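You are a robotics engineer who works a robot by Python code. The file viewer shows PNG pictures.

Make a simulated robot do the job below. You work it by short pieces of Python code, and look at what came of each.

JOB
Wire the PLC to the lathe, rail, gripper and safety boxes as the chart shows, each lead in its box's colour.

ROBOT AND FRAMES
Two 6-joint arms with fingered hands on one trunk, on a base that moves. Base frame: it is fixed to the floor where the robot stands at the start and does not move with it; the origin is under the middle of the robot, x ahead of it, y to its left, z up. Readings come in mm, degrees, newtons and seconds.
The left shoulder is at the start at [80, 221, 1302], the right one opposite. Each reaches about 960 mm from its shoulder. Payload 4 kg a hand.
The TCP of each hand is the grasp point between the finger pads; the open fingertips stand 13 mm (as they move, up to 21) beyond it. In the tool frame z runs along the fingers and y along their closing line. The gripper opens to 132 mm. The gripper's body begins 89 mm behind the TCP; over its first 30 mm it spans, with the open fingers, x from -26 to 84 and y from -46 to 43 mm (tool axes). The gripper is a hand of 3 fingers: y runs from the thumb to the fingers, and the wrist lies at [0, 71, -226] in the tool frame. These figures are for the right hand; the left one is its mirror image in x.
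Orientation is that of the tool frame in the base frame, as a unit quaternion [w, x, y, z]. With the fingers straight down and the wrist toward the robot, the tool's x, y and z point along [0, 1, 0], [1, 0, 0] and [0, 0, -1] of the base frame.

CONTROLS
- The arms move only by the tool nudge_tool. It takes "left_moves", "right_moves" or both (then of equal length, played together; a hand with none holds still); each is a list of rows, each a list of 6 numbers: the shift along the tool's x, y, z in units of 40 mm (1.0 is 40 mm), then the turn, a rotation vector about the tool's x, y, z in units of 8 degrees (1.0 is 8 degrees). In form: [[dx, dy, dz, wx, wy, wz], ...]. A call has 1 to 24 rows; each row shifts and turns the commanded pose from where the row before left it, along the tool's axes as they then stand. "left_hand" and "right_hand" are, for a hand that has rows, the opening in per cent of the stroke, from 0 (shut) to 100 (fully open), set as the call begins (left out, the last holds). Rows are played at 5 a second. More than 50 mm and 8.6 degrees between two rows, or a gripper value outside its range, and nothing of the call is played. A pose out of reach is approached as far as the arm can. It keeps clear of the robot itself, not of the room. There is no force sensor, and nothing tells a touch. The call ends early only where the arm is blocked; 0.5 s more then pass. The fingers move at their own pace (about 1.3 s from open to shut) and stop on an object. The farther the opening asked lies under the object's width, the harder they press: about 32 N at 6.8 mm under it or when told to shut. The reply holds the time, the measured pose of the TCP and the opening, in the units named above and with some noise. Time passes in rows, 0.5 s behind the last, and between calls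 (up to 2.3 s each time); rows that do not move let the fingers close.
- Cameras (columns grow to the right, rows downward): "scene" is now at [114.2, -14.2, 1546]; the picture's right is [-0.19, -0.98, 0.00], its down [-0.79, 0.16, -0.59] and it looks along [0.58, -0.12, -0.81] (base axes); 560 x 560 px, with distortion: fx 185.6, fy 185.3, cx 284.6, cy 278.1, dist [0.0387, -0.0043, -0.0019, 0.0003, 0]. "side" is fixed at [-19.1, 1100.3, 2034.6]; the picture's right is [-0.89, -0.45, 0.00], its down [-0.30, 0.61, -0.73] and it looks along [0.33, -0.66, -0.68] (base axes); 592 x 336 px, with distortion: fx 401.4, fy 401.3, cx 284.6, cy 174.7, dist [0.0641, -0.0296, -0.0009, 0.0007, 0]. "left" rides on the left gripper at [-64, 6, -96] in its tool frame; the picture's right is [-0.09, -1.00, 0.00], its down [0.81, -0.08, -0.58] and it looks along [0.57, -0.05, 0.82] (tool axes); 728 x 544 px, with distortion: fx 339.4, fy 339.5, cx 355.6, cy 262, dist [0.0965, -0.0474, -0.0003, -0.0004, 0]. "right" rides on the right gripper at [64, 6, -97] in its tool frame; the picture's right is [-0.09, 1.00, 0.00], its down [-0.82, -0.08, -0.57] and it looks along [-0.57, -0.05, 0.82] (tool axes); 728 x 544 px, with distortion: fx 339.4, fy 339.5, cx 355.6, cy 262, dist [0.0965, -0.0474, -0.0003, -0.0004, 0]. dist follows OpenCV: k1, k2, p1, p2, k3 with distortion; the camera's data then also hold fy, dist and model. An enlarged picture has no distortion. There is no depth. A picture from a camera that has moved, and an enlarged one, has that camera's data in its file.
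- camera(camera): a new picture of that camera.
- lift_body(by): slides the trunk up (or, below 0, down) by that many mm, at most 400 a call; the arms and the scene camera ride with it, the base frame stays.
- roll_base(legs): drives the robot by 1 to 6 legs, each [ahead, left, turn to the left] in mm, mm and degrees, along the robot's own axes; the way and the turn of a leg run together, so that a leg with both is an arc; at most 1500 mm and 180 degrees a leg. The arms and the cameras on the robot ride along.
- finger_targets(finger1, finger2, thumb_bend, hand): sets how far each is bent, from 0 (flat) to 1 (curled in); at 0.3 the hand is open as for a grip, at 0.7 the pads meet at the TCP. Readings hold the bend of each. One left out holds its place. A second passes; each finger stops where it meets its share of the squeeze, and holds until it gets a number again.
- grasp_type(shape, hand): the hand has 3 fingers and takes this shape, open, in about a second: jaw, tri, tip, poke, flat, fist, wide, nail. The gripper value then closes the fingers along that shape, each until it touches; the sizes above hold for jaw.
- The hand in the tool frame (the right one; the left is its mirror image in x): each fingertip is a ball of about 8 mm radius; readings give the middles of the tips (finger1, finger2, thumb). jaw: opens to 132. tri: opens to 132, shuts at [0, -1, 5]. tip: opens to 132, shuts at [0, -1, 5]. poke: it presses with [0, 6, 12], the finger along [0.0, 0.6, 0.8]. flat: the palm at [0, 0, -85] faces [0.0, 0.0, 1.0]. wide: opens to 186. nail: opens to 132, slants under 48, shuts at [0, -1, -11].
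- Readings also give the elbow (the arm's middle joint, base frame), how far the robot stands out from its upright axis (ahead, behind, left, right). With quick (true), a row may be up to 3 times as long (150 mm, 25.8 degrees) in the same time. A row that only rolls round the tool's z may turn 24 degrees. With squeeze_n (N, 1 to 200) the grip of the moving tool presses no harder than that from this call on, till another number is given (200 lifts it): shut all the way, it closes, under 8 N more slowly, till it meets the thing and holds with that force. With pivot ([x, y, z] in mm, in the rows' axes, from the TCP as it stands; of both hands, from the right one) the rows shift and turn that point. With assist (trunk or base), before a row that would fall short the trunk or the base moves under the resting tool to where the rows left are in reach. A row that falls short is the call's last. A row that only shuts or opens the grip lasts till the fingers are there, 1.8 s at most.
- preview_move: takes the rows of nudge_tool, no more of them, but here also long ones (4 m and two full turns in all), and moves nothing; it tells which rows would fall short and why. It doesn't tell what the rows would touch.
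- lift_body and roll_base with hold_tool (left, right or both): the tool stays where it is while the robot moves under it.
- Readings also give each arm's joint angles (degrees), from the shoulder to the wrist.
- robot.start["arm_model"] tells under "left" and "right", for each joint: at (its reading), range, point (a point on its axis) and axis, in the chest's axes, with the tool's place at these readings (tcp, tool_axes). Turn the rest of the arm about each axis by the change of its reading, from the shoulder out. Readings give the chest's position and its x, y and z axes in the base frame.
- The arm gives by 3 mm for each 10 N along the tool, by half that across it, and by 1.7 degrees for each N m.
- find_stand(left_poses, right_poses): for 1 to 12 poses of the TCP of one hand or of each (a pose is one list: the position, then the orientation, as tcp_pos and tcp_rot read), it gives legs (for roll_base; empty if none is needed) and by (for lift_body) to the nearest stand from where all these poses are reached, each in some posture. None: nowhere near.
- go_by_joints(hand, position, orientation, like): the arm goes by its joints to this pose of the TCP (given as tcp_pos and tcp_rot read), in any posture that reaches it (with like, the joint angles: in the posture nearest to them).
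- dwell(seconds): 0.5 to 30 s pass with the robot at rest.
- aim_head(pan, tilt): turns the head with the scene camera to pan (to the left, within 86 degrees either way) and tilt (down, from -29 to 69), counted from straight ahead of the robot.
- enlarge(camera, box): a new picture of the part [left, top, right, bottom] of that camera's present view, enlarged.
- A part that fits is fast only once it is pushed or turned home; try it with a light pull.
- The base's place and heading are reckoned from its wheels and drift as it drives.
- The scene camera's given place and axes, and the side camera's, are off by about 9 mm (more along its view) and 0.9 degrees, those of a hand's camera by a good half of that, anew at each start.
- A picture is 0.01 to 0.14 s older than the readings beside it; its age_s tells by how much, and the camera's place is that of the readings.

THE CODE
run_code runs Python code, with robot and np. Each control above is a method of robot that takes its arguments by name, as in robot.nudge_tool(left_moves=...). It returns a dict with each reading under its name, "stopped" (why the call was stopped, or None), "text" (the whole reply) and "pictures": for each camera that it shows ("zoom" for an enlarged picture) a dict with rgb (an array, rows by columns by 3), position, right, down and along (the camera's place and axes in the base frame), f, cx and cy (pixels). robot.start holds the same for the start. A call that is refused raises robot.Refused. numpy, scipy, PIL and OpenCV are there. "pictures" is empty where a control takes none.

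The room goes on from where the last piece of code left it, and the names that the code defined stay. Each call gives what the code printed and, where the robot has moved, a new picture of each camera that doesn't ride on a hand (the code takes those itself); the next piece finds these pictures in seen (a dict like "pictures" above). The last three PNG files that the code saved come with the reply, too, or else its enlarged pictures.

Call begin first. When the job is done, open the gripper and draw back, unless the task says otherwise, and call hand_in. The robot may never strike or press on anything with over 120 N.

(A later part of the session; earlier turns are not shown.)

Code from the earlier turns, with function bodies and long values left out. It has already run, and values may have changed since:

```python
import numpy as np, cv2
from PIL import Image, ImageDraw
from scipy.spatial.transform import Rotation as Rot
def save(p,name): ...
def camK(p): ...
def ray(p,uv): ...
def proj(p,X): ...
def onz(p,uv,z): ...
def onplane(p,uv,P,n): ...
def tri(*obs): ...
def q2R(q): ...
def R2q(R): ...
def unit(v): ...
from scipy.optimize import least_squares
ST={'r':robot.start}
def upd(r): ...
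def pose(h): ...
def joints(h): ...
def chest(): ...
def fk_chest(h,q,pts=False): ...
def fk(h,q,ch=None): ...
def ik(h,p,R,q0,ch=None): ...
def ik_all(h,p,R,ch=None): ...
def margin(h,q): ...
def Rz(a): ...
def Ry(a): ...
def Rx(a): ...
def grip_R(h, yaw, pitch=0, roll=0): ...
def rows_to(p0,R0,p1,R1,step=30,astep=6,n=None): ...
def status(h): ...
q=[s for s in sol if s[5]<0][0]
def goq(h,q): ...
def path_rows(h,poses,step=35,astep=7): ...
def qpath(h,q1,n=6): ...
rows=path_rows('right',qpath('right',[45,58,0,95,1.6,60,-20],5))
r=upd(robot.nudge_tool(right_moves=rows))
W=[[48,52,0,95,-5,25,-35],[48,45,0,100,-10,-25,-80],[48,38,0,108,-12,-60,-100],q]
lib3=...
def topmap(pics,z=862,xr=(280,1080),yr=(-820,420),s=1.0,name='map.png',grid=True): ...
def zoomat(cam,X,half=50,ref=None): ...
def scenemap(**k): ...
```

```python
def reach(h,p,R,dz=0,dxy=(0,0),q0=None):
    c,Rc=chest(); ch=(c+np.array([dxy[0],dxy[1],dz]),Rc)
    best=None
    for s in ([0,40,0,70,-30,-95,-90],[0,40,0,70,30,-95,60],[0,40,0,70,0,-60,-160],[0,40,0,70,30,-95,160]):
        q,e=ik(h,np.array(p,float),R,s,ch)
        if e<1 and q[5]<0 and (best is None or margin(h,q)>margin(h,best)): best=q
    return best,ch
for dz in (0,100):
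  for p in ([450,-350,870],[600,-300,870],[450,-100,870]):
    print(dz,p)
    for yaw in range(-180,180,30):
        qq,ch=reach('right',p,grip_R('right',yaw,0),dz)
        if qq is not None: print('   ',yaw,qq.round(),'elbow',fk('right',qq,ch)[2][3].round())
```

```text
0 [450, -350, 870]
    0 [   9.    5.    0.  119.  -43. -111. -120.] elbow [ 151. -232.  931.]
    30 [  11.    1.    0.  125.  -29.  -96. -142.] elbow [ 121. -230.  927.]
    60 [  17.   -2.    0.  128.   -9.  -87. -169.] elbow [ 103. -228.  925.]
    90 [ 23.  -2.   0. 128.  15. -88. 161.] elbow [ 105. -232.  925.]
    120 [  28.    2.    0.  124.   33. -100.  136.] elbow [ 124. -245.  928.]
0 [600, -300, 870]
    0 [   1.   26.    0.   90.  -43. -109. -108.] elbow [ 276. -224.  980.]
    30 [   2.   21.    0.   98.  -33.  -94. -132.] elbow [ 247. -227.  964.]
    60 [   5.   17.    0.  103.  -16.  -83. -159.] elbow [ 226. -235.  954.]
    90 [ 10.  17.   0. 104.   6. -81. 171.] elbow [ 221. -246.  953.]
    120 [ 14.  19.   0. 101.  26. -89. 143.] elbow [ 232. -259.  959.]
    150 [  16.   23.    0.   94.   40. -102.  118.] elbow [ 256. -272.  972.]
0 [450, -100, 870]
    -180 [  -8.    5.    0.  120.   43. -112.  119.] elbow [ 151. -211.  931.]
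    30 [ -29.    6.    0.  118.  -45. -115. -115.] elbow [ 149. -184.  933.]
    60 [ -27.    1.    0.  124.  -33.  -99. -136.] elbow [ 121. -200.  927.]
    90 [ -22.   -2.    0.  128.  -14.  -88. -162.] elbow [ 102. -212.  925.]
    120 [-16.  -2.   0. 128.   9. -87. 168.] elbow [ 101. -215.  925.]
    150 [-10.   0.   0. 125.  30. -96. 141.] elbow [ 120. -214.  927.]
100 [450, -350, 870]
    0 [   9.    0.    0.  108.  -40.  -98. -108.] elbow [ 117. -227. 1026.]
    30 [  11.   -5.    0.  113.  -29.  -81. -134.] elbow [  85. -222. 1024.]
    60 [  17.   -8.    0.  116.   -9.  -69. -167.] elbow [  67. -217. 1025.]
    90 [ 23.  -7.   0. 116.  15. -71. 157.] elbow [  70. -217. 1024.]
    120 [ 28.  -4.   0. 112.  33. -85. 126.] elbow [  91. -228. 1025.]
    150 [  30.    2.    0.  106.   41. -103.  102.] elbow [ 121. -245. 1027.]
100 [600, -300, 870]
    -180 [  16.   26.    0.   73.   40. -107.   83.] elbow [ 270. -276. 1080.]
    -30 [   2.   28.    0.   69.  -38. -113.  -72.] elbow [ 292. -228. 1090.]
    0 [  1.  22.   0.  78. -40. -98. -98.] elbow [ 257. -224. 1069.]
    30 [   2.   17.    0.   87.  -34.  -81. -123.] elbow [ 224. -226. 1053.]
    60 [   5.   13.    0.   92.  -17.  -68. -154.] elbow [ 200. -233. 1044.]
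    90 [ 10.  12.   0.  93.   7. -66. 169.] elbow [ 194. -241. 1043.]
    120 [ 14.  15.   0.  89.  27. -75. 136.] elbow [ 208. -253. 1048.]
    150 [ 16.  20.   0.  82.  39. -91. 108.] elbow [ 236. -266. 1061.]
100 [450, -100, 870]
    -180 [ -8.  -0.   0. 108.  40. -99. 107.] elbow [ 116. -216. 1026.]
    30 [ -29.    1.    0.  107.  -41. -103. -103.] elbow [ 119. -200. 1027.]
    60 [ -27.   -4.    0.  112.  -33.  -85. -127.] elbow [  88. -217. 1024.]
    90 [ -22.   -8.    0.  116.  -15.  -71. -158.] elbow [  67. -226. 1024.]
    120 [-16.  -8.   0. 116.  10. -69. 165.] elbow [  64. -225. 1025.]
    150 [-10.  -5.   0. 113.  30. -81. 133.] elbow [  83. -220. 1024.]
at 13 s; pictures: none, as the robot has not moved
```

```python
def reach(h,p,R,dz=0,dxy=(0,0),q0=None):
    c,Rc=chest(); ch=(c+np.array([dxy[0],dxy[1],dz]),Rc)
    best=None
    for s in ([0,20,0,50,-30,-95,-90],[0,20,0,50,30,-95,60],[0,20,0,50,0,-60,-160],[0,20,0,50,30,-95,160],[0,20,0,50,0,-100,0]):
        q,e=ik(h,np.array(p,float),R,s,ch)
        if e<1 and q[5]<0 and (best is None or margin(h,q)>margin(h,best)): best=q
    return best,ch
for dz in (200,270):
  for p in ([450,-350,870],[520,-220,870],[400,-100,870]):
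    print(dz,p)
    for yaw in range(-270,90,30):
        qq,ch=reach('right',p,grip_R('right',yaw,0),dz)
        if qq is not None: print('   ',yaw,qq.round())
S1=robot.camera(camera='scene')['pictures']['scene']; D1=robot.camera(camera='side')['pictures']['side']
print('estop',tri((S1,(259,416)),(D1,(346,313))),'lamp',tri((S1,(307,405)),(D1,(364,270))))
for uv in [(290,389),(243,420),(330,410)]: print(onz(S1,uv,270))
for uv in [(230,380),(377,361),(165,388)]: print('leg',onz(S1,uv,0))
```

```text
200 [450, -350, 870]
    -270 [ 23.  -8.   0. 100.  18. -55. 151.]
    -240 [ 28.  -5.   0.  96.  35. -71. 117.]
    -210 [ 30.   1.   0.  90.  40. -91.  91.]
    -180 [  28.    6.    0.   84.   36. -108.   68.]
    -30 [   9.    5.    0.   86.  -38. -103.  -74.]
    0 [  9.  -1.   0.  92. -40. -85. -98.]
    30 [  11.   -6.    0.   97.  -32.  -66. -125.]
    60 [  17.   -9.    0.  100.  -11.  -53. -163.]
200 [520, -220, 870]
    -240 [  5.   0.   0.  91.  25. -59. 138.]
    -210 [  8.   5.   0.  86.  38. -77. 107.]
    -180 [  9.  10.   0.  79.  40. -95.  83.]
    -150 [   7.   16.    0.   71.   33. -110.   58.]
    -30 [  -7.   16.    0.   71.  -33. -110.  -58.]
    0 [ -9.  10.   0.  79. -40. -95. -82.]
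    30 [  -9.    5.    0.   86.  -38.  -77. -107.]
    60 [  -6.    0.    0.   91.  -26.  -60. -138.]
200 [400, -100, 870]
    -270 [ -26.  -16.    0.  106.  -20.  -55. -148.]
    -240 [-18. -16.   0. 107.  10. -51. 165.]
    -210 [-12. -14.   0. 105.  32. -65. 125.]
    -180 [ -9.  -9.   0. 100.  40. -85.  98.]
    -150 [ -10.   -3.    0.   94.   38. -104.   75.]
    0 [ -31.   -1.    0.   92.  -36. -110.  -66.]
    30 [-33.  -6.   0.  98. -40. -93. -89.]
    60 [ -31.  -12.    0.  103.  -36.  -73. -114.]
270 [450, -350, 870]
    -270 [ 23.  -6.   0.  86.  21. -44. 146.]
    -240 [ 28.  -3.   0.  82.  38. -62. 109.]
    -210 [ 30.   3.   0.  76.  41. -81.  83.]
    -180 [ 28.   9.   0.  69.  35. -98.  60.]
    -150 [  25.   14.    0.   62.   23. -109.   36.]
    -120 [  21.   16.    0.   58.    6. -114.   10.]
    -90 [  16.   16.    0.   59.  -11. -113.  -17.]
    -60 [  12.   13.    0.   64.  -27. -106.  -43.]
    -30 [  9.   7.   0.  71. -37. -93. -67.]
    0 [  9.   1.   0.  78. -41. -76. -90.]
    30 [  11.   -4.    0.   84.  -36.  -56. -117.]
    60 [  17.   -7.    0.   86.  -13.  -41. -160.]
270 [520, -220, 870]
    -240 [  5.   2.   0.  77.  30. -49. 131.]
    -210 [  8.   7.   0.  71.  40. -67.  99.]
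    -180 [  9.  13.   0.  63.  40. -85.  74.]
    -150 [  7.  20.   0.  53.  31. -99.  50.]
    -120 [   4.   25.    0.   45.   17. -106.   26.]
    -90 [  -0.   28.    0.   41.    0. -108.    0.]
    -60 [  -4.   25.    0.   44.  -17. -106.  -25.]
    -30 [ -7.  20.   0.  53. -31. -99. -50.]
    0 [ -9.  13.   0.  63. -40. -85. -74.]
    30 [ -9.   7.   0.  71. -41. -67. -99.]
    60 [  -5.    2.    0.   77.  -30.  -49. -131.]
270 [400, -100, 870]
    -270 [ -26.  -14.    0.   93.  -24.  -45. -142.]
    -240 [-18. -14.   0.  93.  12. -40. 162.]
    -210 [-12. -11.   0.  91.  35. -56. 118.]
    -180 [ -9.  -7.   0.  86.  41. -76.  90.]
    -150 [-10.  -1.   0.  80.  37. -95.  68.]
    -120 [ -13.    4.    0.   75.   27. -108.   44.]
    -30 [ -27.    5.    0.   73.  -22. -112.  -35.]
    0 [ -31.    1.    0.   78.  -34. -100.  -59.]
    30 [-33.  -4.   0.  84. -40. -84. -81.]
    60 [ -31.  -10.    0.   89.  -39.  -64. -106.]
estop (array([146.6, 120.4, 271.1]), [3.6, 3.6]) lamp (array([ 144.5, -149.8,  262.4]), [5.4, 5.4])
[231.8 -72.2 270. ]
[143.5 206.4 270. ]
[  93.4 -268.5  270. ]
leg [398.2 333.3   0. ]
leg [ 311.4 -780.4    0. ]
leg [442.6 781.3   0. ]
at 13 s; pictures: none, as the robot has not moved
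```

```python
lib4=r'''
def play(h,rows,hand=None,**k):
    r=None
    for i in range(0,len(rows),24):
        a={h+'_moves':rows[i:i+24]}
        if hand is not None and i==0: a[h+'_hand']=float(hand)
        r=upd(robot.nudge_tool(**a,**k))
        if r.get('stopped'): print('STOPPED',r['stopped']); break
    return r
def checkpath(h,poses,step=40,astep=8,minm=1.5,verbose=False):
    p,R=pose(h); q=joints(h); worst=999
    for p1,R1 in poses:
        p1=np.array(p1,float); rv=Rot.from_matrix(R.T@R1).as_rotvec()
        n=max(1,int(np.ceil(max(np.linalg.norm(p1-p)/step,np.degrees(np.linalg.norm(rv))/astep))))
        for i in range(1,n+1):
            q,e=ik(h,p+(p1-p)*i/n,R@Rot.from_rotvec(rv*i/n).as_matrix(),q)
            worst=min(worst,margin(h,q))
            if verbose: print(q,round(e,1))
            if e>1: print('path fails at',p+(p1-p)*i/n,q,round(e,1)); return False
        p,R=p1,R1
    if worst<minm: print('low margin',worst,q)
    return worst>=minm
def move(h,poses,step=30,astep=6,hand=None,check=True,fix=0,quiet=False,**k):
    if isinstance(poses,tuple): poses=[poses]
    if check and not checkpath(h,poses): raise RuntimeError('path not reachable')
    r=play(h,path_rows(h,poses,step,astep),hand,**k)
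    if r.get('stopped'): status(h); raise RuntimeError('stopped: '+str(r['stopped']))
    p1,R1=poses[-1]
    for i in range(fix):
        p,R=pose(h)
        if np.linalg.norm(p-p1)<.5 and np.degrees(Rot.from_matrix(R.T@R1).magnitude())<.25: break
        r=play(h,path_rows(h,[(p1,R1)],step,astep))
    p,R=pose(h)
    if not quiet: print(h,'at',p,'err',p-p1,'ang %.2f'%np.degrees(Rot.from_matrix(R.T@R1).magnitude()),'q',joints(h).round(),'w',ST['r'][h+'_grip_width'])
    return r
def grip(h,width=None,pct=None,n=1,**k):
    pct=pct if pct is not None else width/132*100
    r=play(h,[[0,0,0,0,0,0]]*n,pct,**k)
    print(h,'w',r[h+'_grip_width'],'bend',r[h+'_bend'],'tips',r[h+'_fingertips']); return r
def cam(c,name=None):
    p=robot.camera(camera=c)['pictures'][c]
    if name: save(p,name)
    return p
def zoom(c,box,name=None):
    p=robot.enlarge(camera=c,box=[float(x) for x in box])['pictures']['zoom']
    if name: save(p,name)
    return p
def sheet(ims,name,cols=None):
    ims=[np.asarray(i['rgb'] if isinstance(i,dict) else i) for i in ims]
    cols=cols or len(ims); H=max(i.shape[0] for i in ims); W=max(i.shape[1] for i in ims)
    out=np.zeros((H*((len(ims)+cols-1)//cols),W*cols,3),np.uint8)
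    for k,i in enumerate(ims): out[(k//cols)*H:(k//cols)*H+i.shape[0],(k%cols)*W:(k%cols)*W+i.shape[1]]=i
    save(out,name)
'''
open('lib4.py','w').write(lib4); exec(lib4)
r=upd(robot.lift_body(by=270)); status('right'); status('left'); print(r['trunk travel left (down, up)'])
move('right',[(np.array([540,-450,1150.]),grip_R('right',10,20)),(np.array([480,-330,1000.]),grip_R('right',20,0))],fix=1)
cam('right','right.png');
```

```text
right p [ 498.4 -649.8 1367.8] q [  48.4   34.1    0.   114.8  -13.3  -98.7 -123.4] w 131.8 stopped None t 17.4
left p [ 533.4  686.8 1167.9] q [  41.    36.7    0.    76.5  -30.  -114.   -46.2] w 131.7 stopped None t 17.4
[-824.0, 16.0]
right at [ 481.5 -331.  1000.3] err [ 1.5 -1.   0.3] ang 0.24 q [   7.   -1.    0.  102.  -35.  -82. -118.] w 131.8
at 23 s; pictures: scene, side, right.png
```

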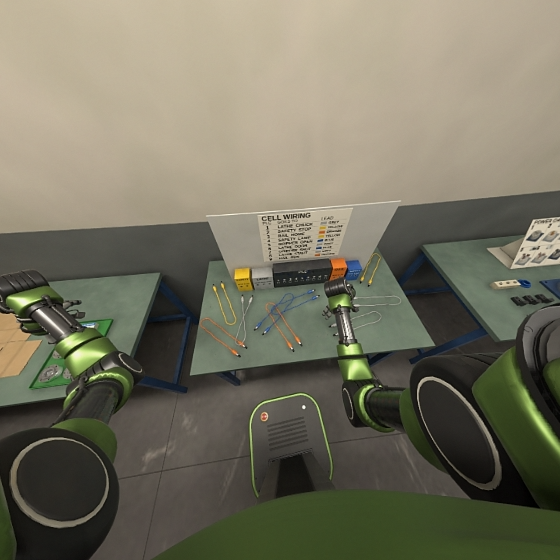

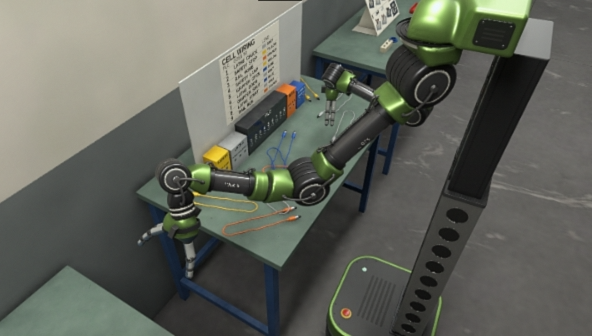

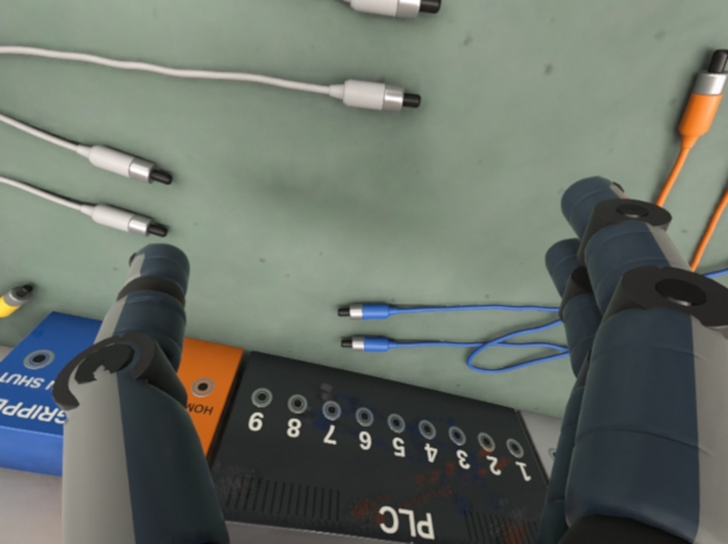

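```python
ims=[];ims2=[]
for sh in ['jaw','tri','tip','nail']:
    upd(robot.grasp_type(shape=sh,hand='right')); print(sh)
    grip('right',16)
    ims.append(cam('right')['rgb'][::-1,::-1])
    ims2.append(zoomat('side',pose('right')[0]+[0,0,40],50))
sheet(ims,'shapes.png',2); sheet(ims2,'shapes2.png',2)
```

```text
jaw
right w 15.6 bend [0.65, 0.65, 0.65] tips [[11.5, 16.2, 4.2], [-11.8, 15.0, 4.8], [-0.3, -16.8, 3.5]]
tri
right w 17.1 bend [0.66, 0.66, 0.65] tips [[12.5, 14.5, 5.5], [-11.5, 14.9, 5.1], [0.4, -17.0, 3.9]]
tip
right w 15.1 bend [0.65, 0.65, 0.65] tips [[11.9, 16.3, 5.6], [-12.0, 16.1, 4.5], [0.5, -17.1, 4.5]]
nail
right w 16.0 bend [0.72, 0.72, 0.52] tips [[12.2, 14.1, -11.5], [-11.8, 14.6, -12.5], [0.3, -14.6, -15.3]]
at 37 s; pictures: scene, side, shapes.png, shapes2.png
```

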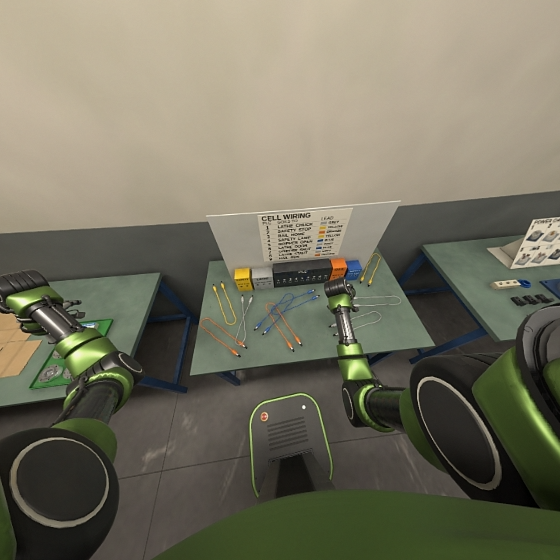

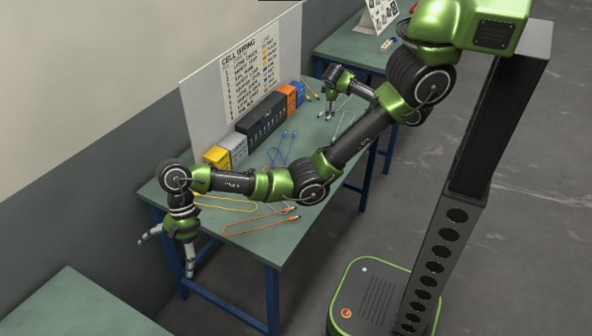

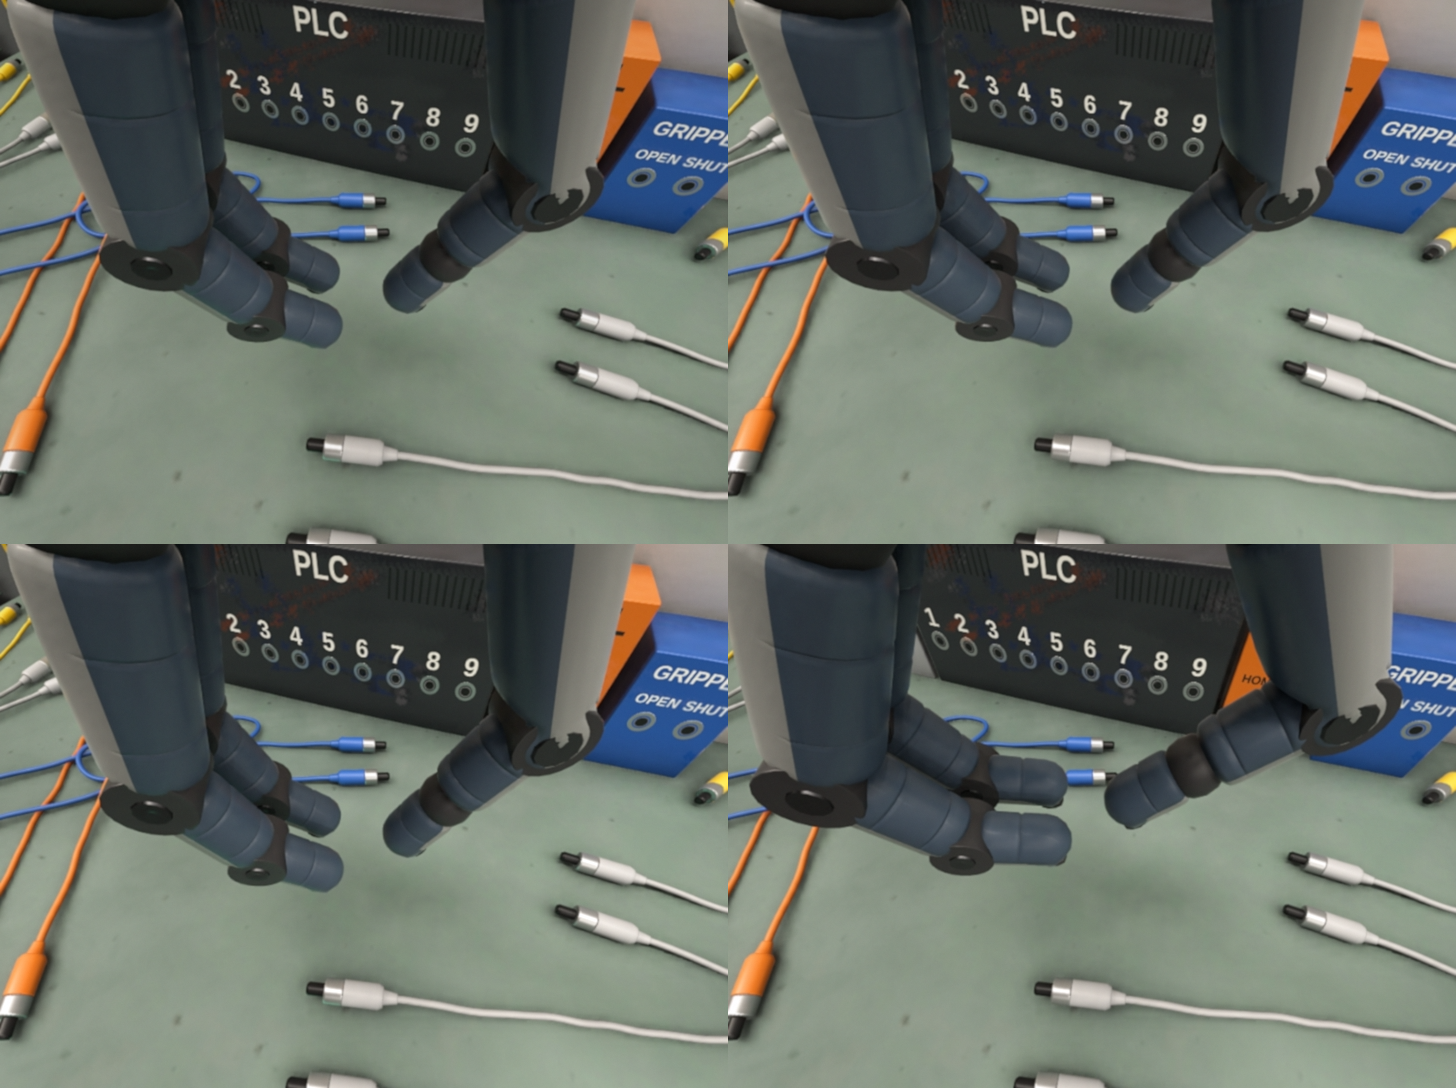

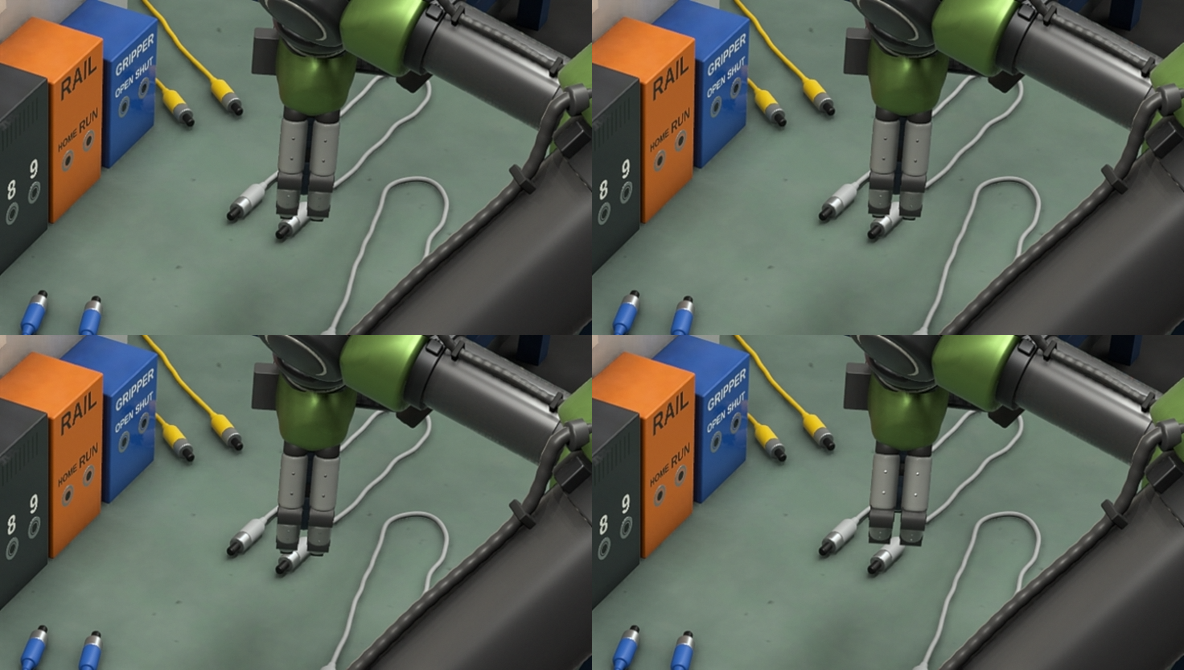

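```python
upd(robot.grasp_type(shape='jaw',hand='right')); grip('right',16)
p=cam('right'); T,R=pose('right')
def toolcam(p,h):
    T,R=pose(h); K,d,Rc,o=camK(p); Rt=R.T@Rc
    q=dict(p); q.update(position=R.T@(o-T),right=Rt[:,0],down=Rt[:,1],along=Rt[:,2]); return q
pt=toolcam(p,'right'); 
np.set_printoptions(precision=4)
print(pt['position'],pt['right'],pt['down'],pt['along'])
for i in range(3):
    pp=cam('right'); print(pp['position'],pp['along'], toolcam(pp,'right')['position'])
np.set_printoptions(precision=1)
def un(u,v): return (727-u,543-v)
for n,uv,x in [('f1 tip',(320,326),12),('f1 dip',(256,327),21),('f1 pip',(150,266),23),('f2 tip',(320,272),-12),('th tip',(405,288),0),('th dip',(443,258),0),('th pip',(562,208),11)]:
    print(n,onplane(pt,un(*uv),[x,0,0],[1,0,0]))
z=zoom('right',[250,130,530,340]); save(z['rgb'][::-1,::-1],'z.png')
print({k:v for k,v in z.items() if k!='rgb'})
```

```text
right w 15.9 bend [0.66, 0.65, 0.65] tips [[12.1, 15.7, 4.8], [-11.7, 15.4, 5.2], [0.0, -17.4, 3.9]]
[ 63.6791   6.1188 -97.1463] [-0.0941  0.9955  0.0009] [-0.8147 -0.0765 -0.5749] [-0.5722 -0.0549  0.8182]
[ 418.8 -347.8 1096.3] [ 0.5605  0.1412 -0.816 ] [ 63.6791   6.1188 -97.1463]
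[ 418.8 -347.8 1096.3] [ 0.5605  0.1412 -0.816 ] [ 63.6791   6.1188 -97.1463]
[ 418.8 -347.8 1096.3] [ 0.5605  0.1412 -0.816 ] [ 63.6791   6.1188 -97.1463]
f1 tip [12.  17.5 -0.6]
f1 dip [ 21.   31.1 -19.9]
f1 pip [ 23.   41.  -48.7]
f2 tip [-12.   17.8   2.8]
th tip [  0.  -11.6  -0.4]
th dip [  0.  -22.1 -15.5]
th pip [ 11.  -40.7 -44. ]
{'position': array([ 418.8, -347.8, 1096.3]), 'right': array([-0.2,  1. , -0. ]), 'down': array([0.8, 0.2, 0.6]), 'along': array([ 0.6,  0.1, -0.8]), 'f': 886.9, 'cx': 277.4, 'cy': 340.0, 'age_s': 0.137}
at 41 s; pictures: scene, side, z.png
```

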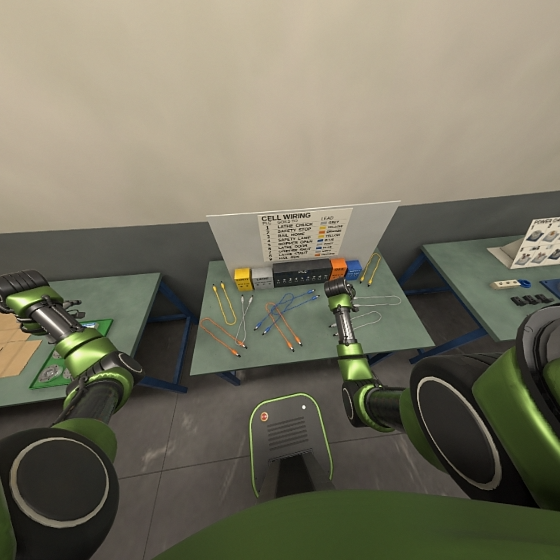

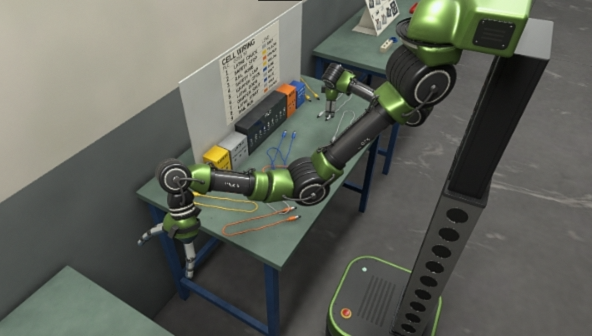

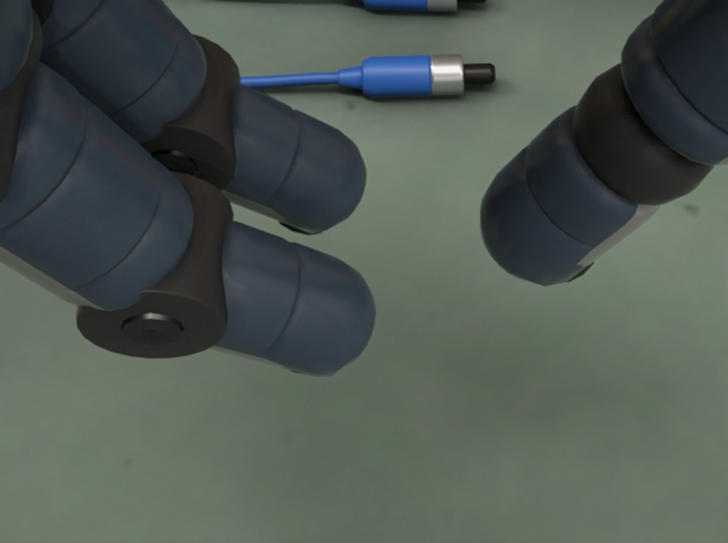

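```python
grip('right',pct=100)
r=upd(robot.roll_base(legs=[[100,0,0]])); print(r['robot x, y, heading'],r['stopped'])
r=upd(robot.lift_body(by=-70)); status('right')
CAL=[]
PS=[([600,-250,960],0,0,0),([600,-330,960],25,0,0),([620,-400,980],45,10,0),([600,-200,960],-25,10,0),
    ([640,-240,940],0,25,0),([640,-240,940],0,0,20),([640,-300,940],0,10,-15),([560,-260,1000],5,20,0),([660,-200,930],-5,0,20),([660,-330,925],-5,0,0),([650,-420,930],-5,0,10)]
for pp,y,pi,ro in PS:
    qq,e=ik('right',np.array(pp,float),grip_R('right',y,pi,ro),joints('right')); print(pp,qq.round(),round(e,1), (grip_R('right',y,pi,ro)[:,2]*100).round())
```

```text
right w 131.3 bend [0.3, 0.3, 0.3] tips [[12.2, 74.0, 5.1], [-12.0, 72.7, 5.4], [0.0, -75.7, 4.1]]
[97.9, 0.4, -0.1] None
right p [ 581.5 -332.   929.7] q [   6.8   -0.7    0.   102.4  -35.4  -82.3 -117.8] w 131.3 stopped None t 46.1
[600, -250, 960] [  -5.    7.    0.   99.  -41. -105.  -96.] 0.0 [   0.    0. -100.]
[600, -330, 960] [   7.    2.    0.  104.  -33.  -83. -125.] 0.0 [   0.    0. -100.]
[620, -400, 980] [  24.    3.    0.  106.   -7.  -68. -155.] 0.0 [ 12.  12. -98.]
[600, -200, 960] [ -13.    6.    0.   97.  -41. -115.  -64.] 15.4 [ 16.  -7. -98.]
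[640, -240, 940] [ -8.  -2.   0. 102. -43. -84. -74.] 0.0 [ 42.   0. -91.]
[640, -240, 940] [   4.   12.    0.   90.  -20. -100.  -98.] 0.0 [  0.  34. -94.]
[640, -300, 940] [ -6.   6.   0.  91. -56. -91. -86.] 0.0 [ 17. -25. -95.]
[560, -260, 1000] [ -5. -11.   0. 122. -40. -90. -91.] 0.0 [ 34.   3. -94.]
[660, -200, 930] [  -1.   15.    0.   84.  -20. -101.  -87.] 0.0 [  3.  34. -94.]
[660, -330, 925] [  5.  16.   0.  80. -40. -95. -94.] 0.0 [   0.    0. -100.]
[650, -420, 930] [  20.   19.    0.   78.  -29.  -89. -106.] 0.0 [  2.  17. -98.]
at 46 s; pictures: scene, side
```

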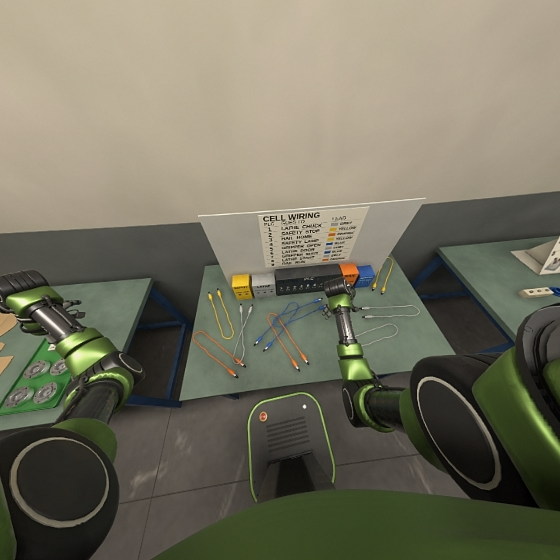

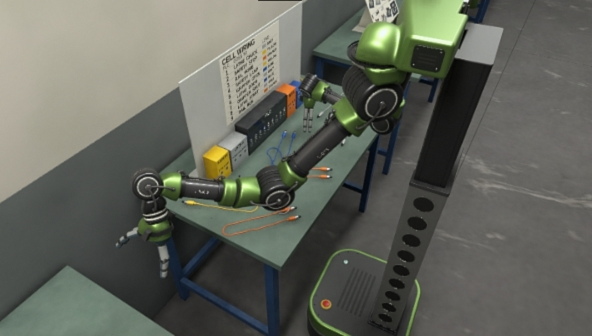

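```python
PS[3]=([600,-230,950],-20,20,10)
for pp,y,pi,ro in PS:
    move('right',(np.array(pp,float),grip_R('right',y,pi,ro)))
    upd(robot.dwell(seconds=0.5))
    r=robot.camera(camera='right'); p=r['pictures']['right']
    CAL.append(dict(p=p,pose=pose('right'),q=joints('right')))
sheet([cv2.resize(c['p']['rgb'][::-1,::-1],None,fx=.6,fy=.6,interpolation=cv2.INTER_AREA) for c in CAL],'cal.png',4)
z=zoomat('right',[722,-400,908],90); save(z['rgb'][::-1,::-1],'z.png')
```

```text
right at [ 600.8 -248.7  960.3] err [0.8 1.3 0.3] ang 0.34 q [  -6.    6.    0.   99.  -42. -105.  -96.] w 131.3
right at [ 601.5 -330.9  958.4] err [ 1.5 -0.9 -1.6] ang 0.27 q [   7.    2.    0.  104.  -33.  -83. -125.] w 131.3
right at [ 616.8 -400.6  980. ] err [-3.2 -0.6  0. ] ang 0.20 q [  24.    3.    0.  107.   -7.  -69. -155.] w 131.3
right at [ 601.1 -230.5  950.7] err [ 1.1 -0.5  0.7] ang 0.08 q [  -8.   -3.    0.  107.  -36. -102.  -62.] w 131.3
right at [ 640.  -239.4  939.7] err [ 0.   0.6 -0.3] ang 0.26 q [ -8.  -2.   0. 102. -43. -84. -74.] w 131.3
right at [ 640.1 -239.3  940.7] err [0.1 0.7 0.7] ang 0.12 q [   4.   12.    0.   91.  -20. -100.  -98.] w 131.3
right at [ 640.1 -300.7  939. ] err [ 0.1 -0.7 -1. ] ang 0.30 q [ -6.   6.   0.  92. -56. -91. -86.] w 131.3
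right at [ 559.7 -260.   998.4] err [-0.3  0.  -1.6] ang 0.48 q [ -5. -12.   0. 122. -40. -90. -90.] w 131.3
right at [ 658.2 -200.2  931. ] err [-1.8 -0.2  1. ] ang 0.48 q [  -1.   14.    0.   85.  -20. -101.  -88.] w 131.3
right at [ 660.8 -327.6  924.5] err [ 0.8  2.4 -0.5] ang 0.29 q [  5.  16.   0.  80. -40. -95. -94.] w 131.3
right at [ 648.3 -421.   930. ] err [-1.7 -1.   0. ] ang 0.26 q [  20.   18.    0.   80.  -29.  -89. -107.] w 131.3
at 71 s; pictures: scene, side, cal.png, z.png
```

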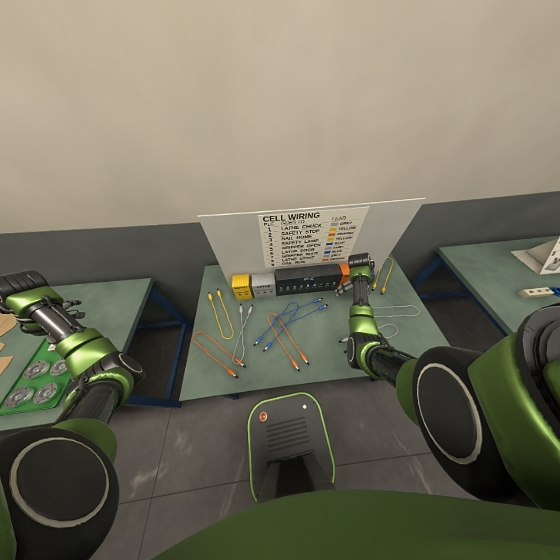

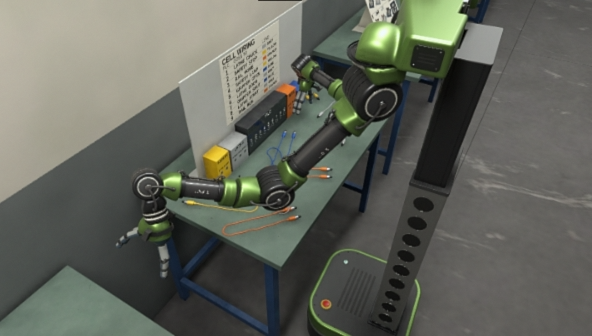

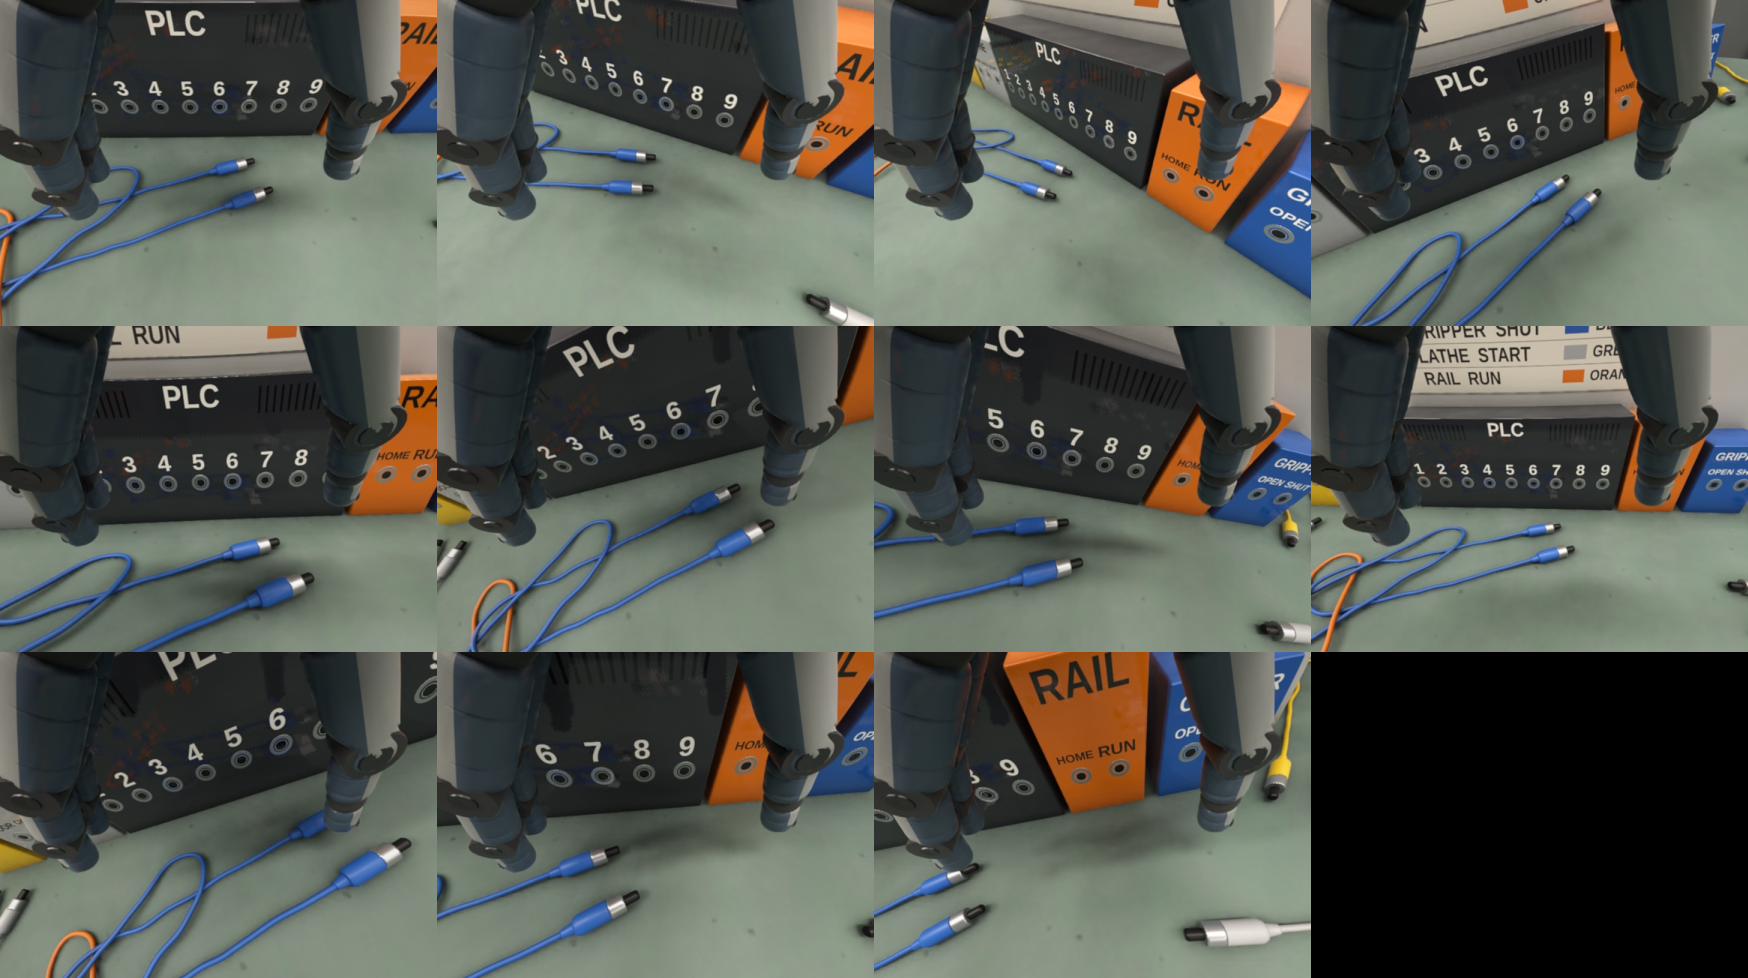

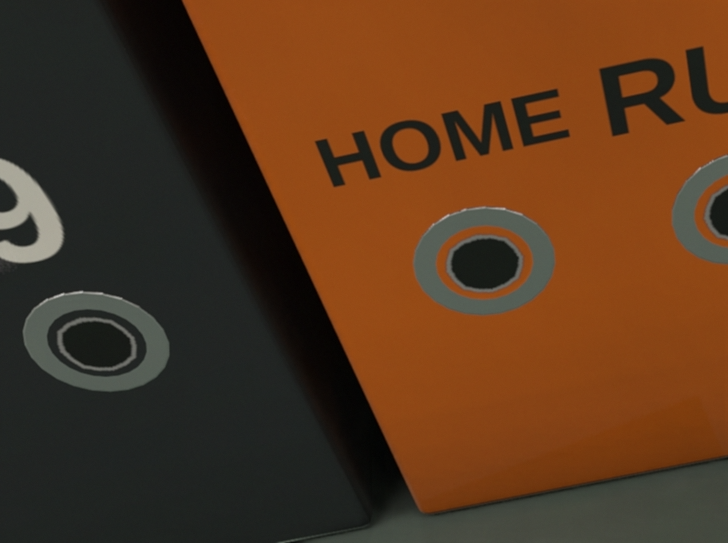

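```python
lib5=r'''
def patch(p,C,e1,e2,half,s):
    hx,hy=(half,half) if np.isscalar(half) else half
    a=np.arange(-hx*s,hx*s+1)/s; b=np.arange(-hy*s,hy*s+1)/s; A,B=np.meshgrid(a,b)
    P=np.array(C)+A[...,None]*np.array(e1)+B[...,None]*np.array(e2)
    K,d,R,o=camK(p); Pc=(P-o)@R; zc=np.maximum(Pc[...,2],1e-3); x=Pc[...,0]/zc;y=Pc[...,1]/zc;r2=x*x+y*y
    k=1+d[0]*r2+d[1]*r2*r2
    u=K[0,0]*(x*k+2*d[2]*x*y+d[3]*(r2+2*x*x))+K[0,2]; v=K[1,1]*(y*k+d[2]*(r2+2*y*y)+2*d[3]*x*y)+K[1,2]
    u[r2>2.2]=-10
    return cv2.remap(np.ascontiguousarray(p['rgb']).astype(np.uint8),u.astype(np.float32),v.astype(np.float32),cv2.INTER_CUBIC)
def faceax(yaw):
    n=Rz(yaw)@[1,0,0]; return n,Rz(yaw)@[0,-1,0],np.array([0,0,-1.])
def findsock(p,C,yaw,search=10,s=5,ro=10.0,ri=6.9):
    n,e1,e2=faceax(yaw); h=search+13
    im=patch(p,C,e1,e2,h,s).astype(np.float32)
    a=np.arange(-12*s,12*s+1)/s; A,B=np.meshgrid(a,a); r=np.hypot(A,B)
    sg=lambda x:1/(1+np.exp(-x/0.25))
    T=(sg(ro-r)*sg(r-ri)).astype(np.float32); M=((r<11.8)&(r>5.9)).astype(np.float32)
    T0=(T-(T*M).sum()/M.sum())*M; T0/=np.sqrt((T0**2).sum())
    num=0;den=0
    for c in range(3):
        I=im[...,c]; cc=cv2.matchTemplate(I,T0,cv2.TM_CCORR); m=cv2.matchTemplate(I,M,cv2.TM_CCORR); m2=cv2.matchTemplate(I*I,M,cv2.TM_CCORR)
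        num=num+cc**2; den=den+m2-m*m/M.sum()
    sc=num/(den+M.sum()*30)
    # hole must be dark
    Hm=(r<3.5).astype(np.float32); dk=cv2.matchTemplate(im.max(2),Hm/Hm.sum(),cv2.TM_CCORR); sc=sc*(dk<75)
    j,i=np.unravel_index(np.argmax(sc),sc.shape)
    di=dj=0
    if 0<i<sc.shape[1]-1 and 0<j<sc.shape[0]-1:
        f=lambda a,b,c:0.5*(a-c)/(a-2*b+c-1e-9)
        di=f(*sc[j,i-1:i+2]); dj=f(*sc[j-1:j+2,i])
    x=(i+di)/s-(h-12); y=(j+dj)/s-(h-12)
    X=np.array(C)+x*e1+y*e2
    return X,float(sc[j,i]),im.astype(np.uint8),(x,y)
'''
open('lib5.py','w').write(lib5); exec(lib5)
names=['STOP','LAMP','DOOR','CHUCK','START','1','2','3','4','5','6','7','8','9','HOME','RUN','OPEN','SHUT']
off=[-219,-184,-123,-88,-53]+[35*i for i in range(9)]+[335,370,435,470]
FY=-4.0; n,e1,e2=faceax(FY)
SOCK={k:np.array([746.5,-100.6,908])+e1*o for k,o in zip(names,off)}
ims=[]
for c in CAL:
    ims.append(patch(c['p'],SOCK['6'],e1,e2,(330,30),2))
sheet(ims,'rect.png',1)
```

```text
at 71 s; pictures: rect.png
```

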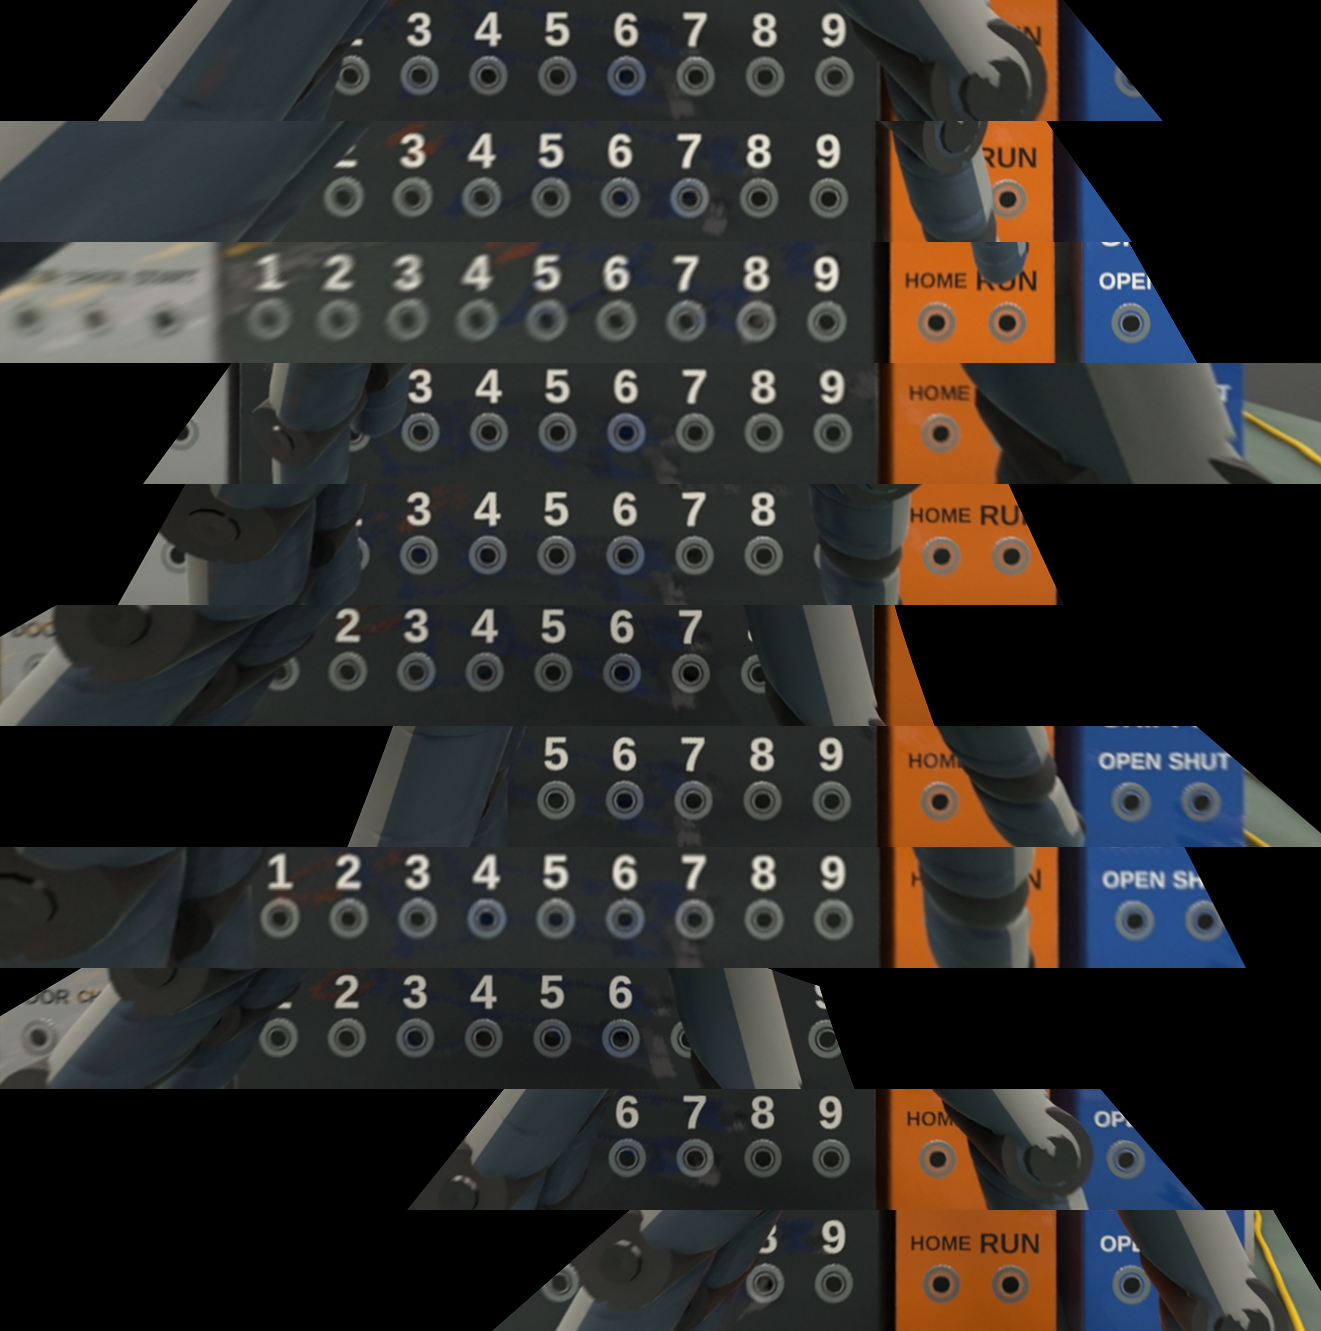

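```python
SOCK={k:v-18*e1+7*e2 for k,v in SOCK.items()}
OBS=[]
for i,c in enumerate(CAL):
    line=''
    for k in names:
        X,sc,im,xy=findsock(c['p'],SOCK[k],FY,8)
        if sc>0.6: OBS.append((i,k,proj(c['p'],X),sc)); line+=' %s(%.2f)'%(k,sc)
    print(i,line)
CAM0={'right':(pt['position'].copy(),np.array([pt['right'],pt['down'],pt['along']]).T)}
def corr(p,x):
    K,d,R,o=camK(p); R2=R@Rot.from_rotvec(np.radians(x[3:6])).as_matrix(); q=dict(p)
    q.update(position=o+R@x[:3],right=R2[:,0],down=R2[:,1],along=R2[:,2]); return q
ks=[k for k in names if sum(o[1]==k for o in OBS)>=2]
def res(x):
    out=[]; nC=len(CAL)
    cams=[corr(corr(c['p'],x[:6]),x[6+6*i:12+6*i]) for i,c in enumerate(CAL)]
    P=x[6+6*nC:].reshape(-1,3)
    for i,k,uv,sc in OBS:
        if k in ks: out+=list((proj(cams[i],P[ks.index(k)])-uv)/0.25)
    out+=list((x[6:6+6*nC].reshape(-1,6)/[.4,.4,.4,.12,.12,.12]).ravel())
    out+=list(x[:6]/[4,4,4,.5,.5,.5])
    return np.array(out)
x0=np.r_[np.zeros(6+6*len(CAL)),np.array([SOCK[k] for k in ks]).ravel()]
s=least_squares(res,x0,loss='soft_l1'); x=s.x
np.set_printoptions(precision=2)
print('he',x[:6],'sd',np.sqrt(np.diag(np.linalg.inv(s.jac.T@s.jac)))[:6]); print(x[6:6+6*len(CAL)].reshape(-1,6))
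P=x[6+6*len(CAL):].reshape(-1,3)
for k,v in zip(ks,P): print(k,v)
print(np.linalg.norm(np.diff(P,axis=0),axis=1)); print('rms px',np.sqrt(np.mean(s.fun[:-6-6*len(CAL)]**2))*.25)
```

```text
0  3(0.70) 4(0.70) 5(0.71) 6(0.71) 7(0.71) 8(0.74) 9(0.75)
1  2(0.69) 3(0.71) 4(0.70) 5(0.72) 6(0.73) 7(0.76) 8(0.76) 9(0.76)
2  4(0.62) 5(0.64) 6(0.69) 7(0.70) 8(0.69) 9(0.78) HOME(0.62) RUN(0.67) OPEN(0.73)
3  3(0.67) 4(0.69) 5(0.71) 6(0.70) 7(0.70) 8(0.72) 9(0.71)
4  3(0.69) 4(0.68) 5(0.67) 6(0.71) 7(0.70) 8(0.71)
5  2(0.65) 3(0.66) 4(0.68) 5(0.67) 6(0.67) 7(0.67)
6  5(0.68) 6(0.68) 7(0.69) 8(0.68) 9(0.71) OPEN(0.61)
7  1(0.67) 2(0.68) 3(0.69) 4(0.71) 5(0.70) 6(0.72) 7(0.72) 8(0.75) 9(0.75) OPEN(0.65)
8  1(0.61) 2(0.65) 3(0.66) 4(0.64) 5(0.64) 6(0.64)
9 
10  8(0.63) 9(0.69)
he [-4.43 -2.25 -3.9  -0.12  0.22  0.15] sd [0.99 0.88 1.02 0.16 0.18 0.19]
[[ 0.5   0.17 -0.22 -0.12  0.17 -0.06]
 [-0.24 -0.29 -0.33  0.04 -0.03  0.02]
 [ 0.06  0.01  0.11  0.02 -0.   -0.  ]
 [ 0.01 -0.03 -0.2   0.01  0.02  0.03]
 [ 0.38  0.15  0.04 -0.05  0.13  0.03]
 [-0.19 -0.23  0.58  0.16 -0.22 -0.03]
 [-0.1  -0.04  0.06  0.02 -0.04  0.02]
 [ 0.12  0.04  0.48 -0.01  0.06 -0.01]
 [-0.33  0.16 -0.32 -0.06 -0.07  0.01]
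 [-0.   -0.    0.   -0.    0.    0.  ]
 [-0.07 -0.    0.02  0.   -0.02  0.01]]
1 [746.74 -86.19 902.36]
2 [ 744.19 -120.96  902.24]
3 [ 741.36 -155.95  902.29]
4 [ 738.57 -190.83  902.33]
5 [ 735.86 -225.62  902.26]
6 [ 733.27 -260.35  902.15]
7 [ 730.62 -295.06  902.04]
8 [ 727.99 -329.76  901.97]
9 [ 725.47 -364.5   901.78]
OPEN [ 714.25 -513.97  901.33]
[ 34.87  35.1   34.99  34.9   34.83  34.82  34.79  34.83 149.89]
rms px 0.043717400579242595
at 71 s; pictures: none, as the robot has not moved
```

```python
HE={'right':x[:6].copy()}
for k,v in zip(ks,P): SOCK[k]=v.copy()
FY=float(np.degrees(np.arctan2(-(P[0,0]-P[8,0]),P[0,1]-P[8,1]))); print('FY',FY); n,e1,e2=faceax(FY)
pc=corr(CAL[10]['p'],HE['right'])
zc=corr(z,HE['right'])
for ro,ri in [(10,6.9),(9.5,6.5),(9.5,6.2),(9.5,6.0),(9.25,6.25),(9,6)]:
    X,sc,im,xy=findsock(zc,SOCK['9'],FY,8,8,ro,ri); print(ro,ri,sc,xy)
save(cv2.resize(im,None,fx=2,fy=2),'sock.png')
# plug views
PV=[]
for pp,y,pi,ro in [([640,-400,930],0,0,0),([600,-500,915],0,0,0),([560,-480,925],40,0,0),([590,-520,930],-10,-15,10)]:
    move('right',(np.array(pp,float),grip_R('right',y,pi,ro))); upd(robot.dwell(seconds=.5))
    p=cam('right'); pc=corr(p,HE['right']); uv=proj(pc,[583,-500,865]); print(uv)
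    if 0<uv[0]<728 and 0<uv[1]<544:
        u,v=np.clip(uv,[120,90],[608,454]); zz=zoom('right',[u-120,v-90,u+120,v+90]); PV.append(zz)
sheet(PV,'pv.png',2)
```

```text
FY -4.370387604846163
10 6.9 0.6198649406433105 (np.float64(-0.22098694741725922), np.float64(-0.31777477636933327))
9.5 6.5 0.8421574234962463 (np.float64(-0.2093396708369255), np.float64(-0.35604315623641014))
9.5 6.2 0.8244373202323914 (np.float64(-0.20789428055286407), np.float64(-0.3640783056616783))
9.5 6.0 0.7847416996955872 (np.float64(-0.20438536256551743), np.float64(-0.383530511520803))
9.25 6.25 0.7676008343696594 (np.float64(-0.20399245992302895), np.float64(-0.38969128485769033))
9 6 0.6057006120681763 (np.float64(-0.1883709616959095), np.float64(-0.45319444313645363))
right at [ 640.5 -400.1  931.4] err [ 0.5 -0.1  1.4] ang 0.46 q [  14.   14.    0.   84.  -39.  -88. -105.] w 131.3
[110.86  73.92]
right at [ 599.7 -501.7  913.9] err [-0.3 -1.7 -1.1] ang 0.00 q [  27.   13.    0.   83.  -36.  -78. -115.] w 131.3
[366.05 159.04]
right at [ 559.6 -481.   925.5] err [-0.4 -1.   0.5] ang 0.26 q [  32.    1.    0.   99.  -13.  -63. -160.] w 131.3
[306.72 202.77]
right at [ 591.6 -518.7  930.8] err [1.6 1.3 0.8] ang 0.21 q [  31.   27.    0.   66.  -33.  -92. -119.] w 131.3
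[370.22 190.76]
at 81 s; pictures: scene, side, sock.png, pv.png
```

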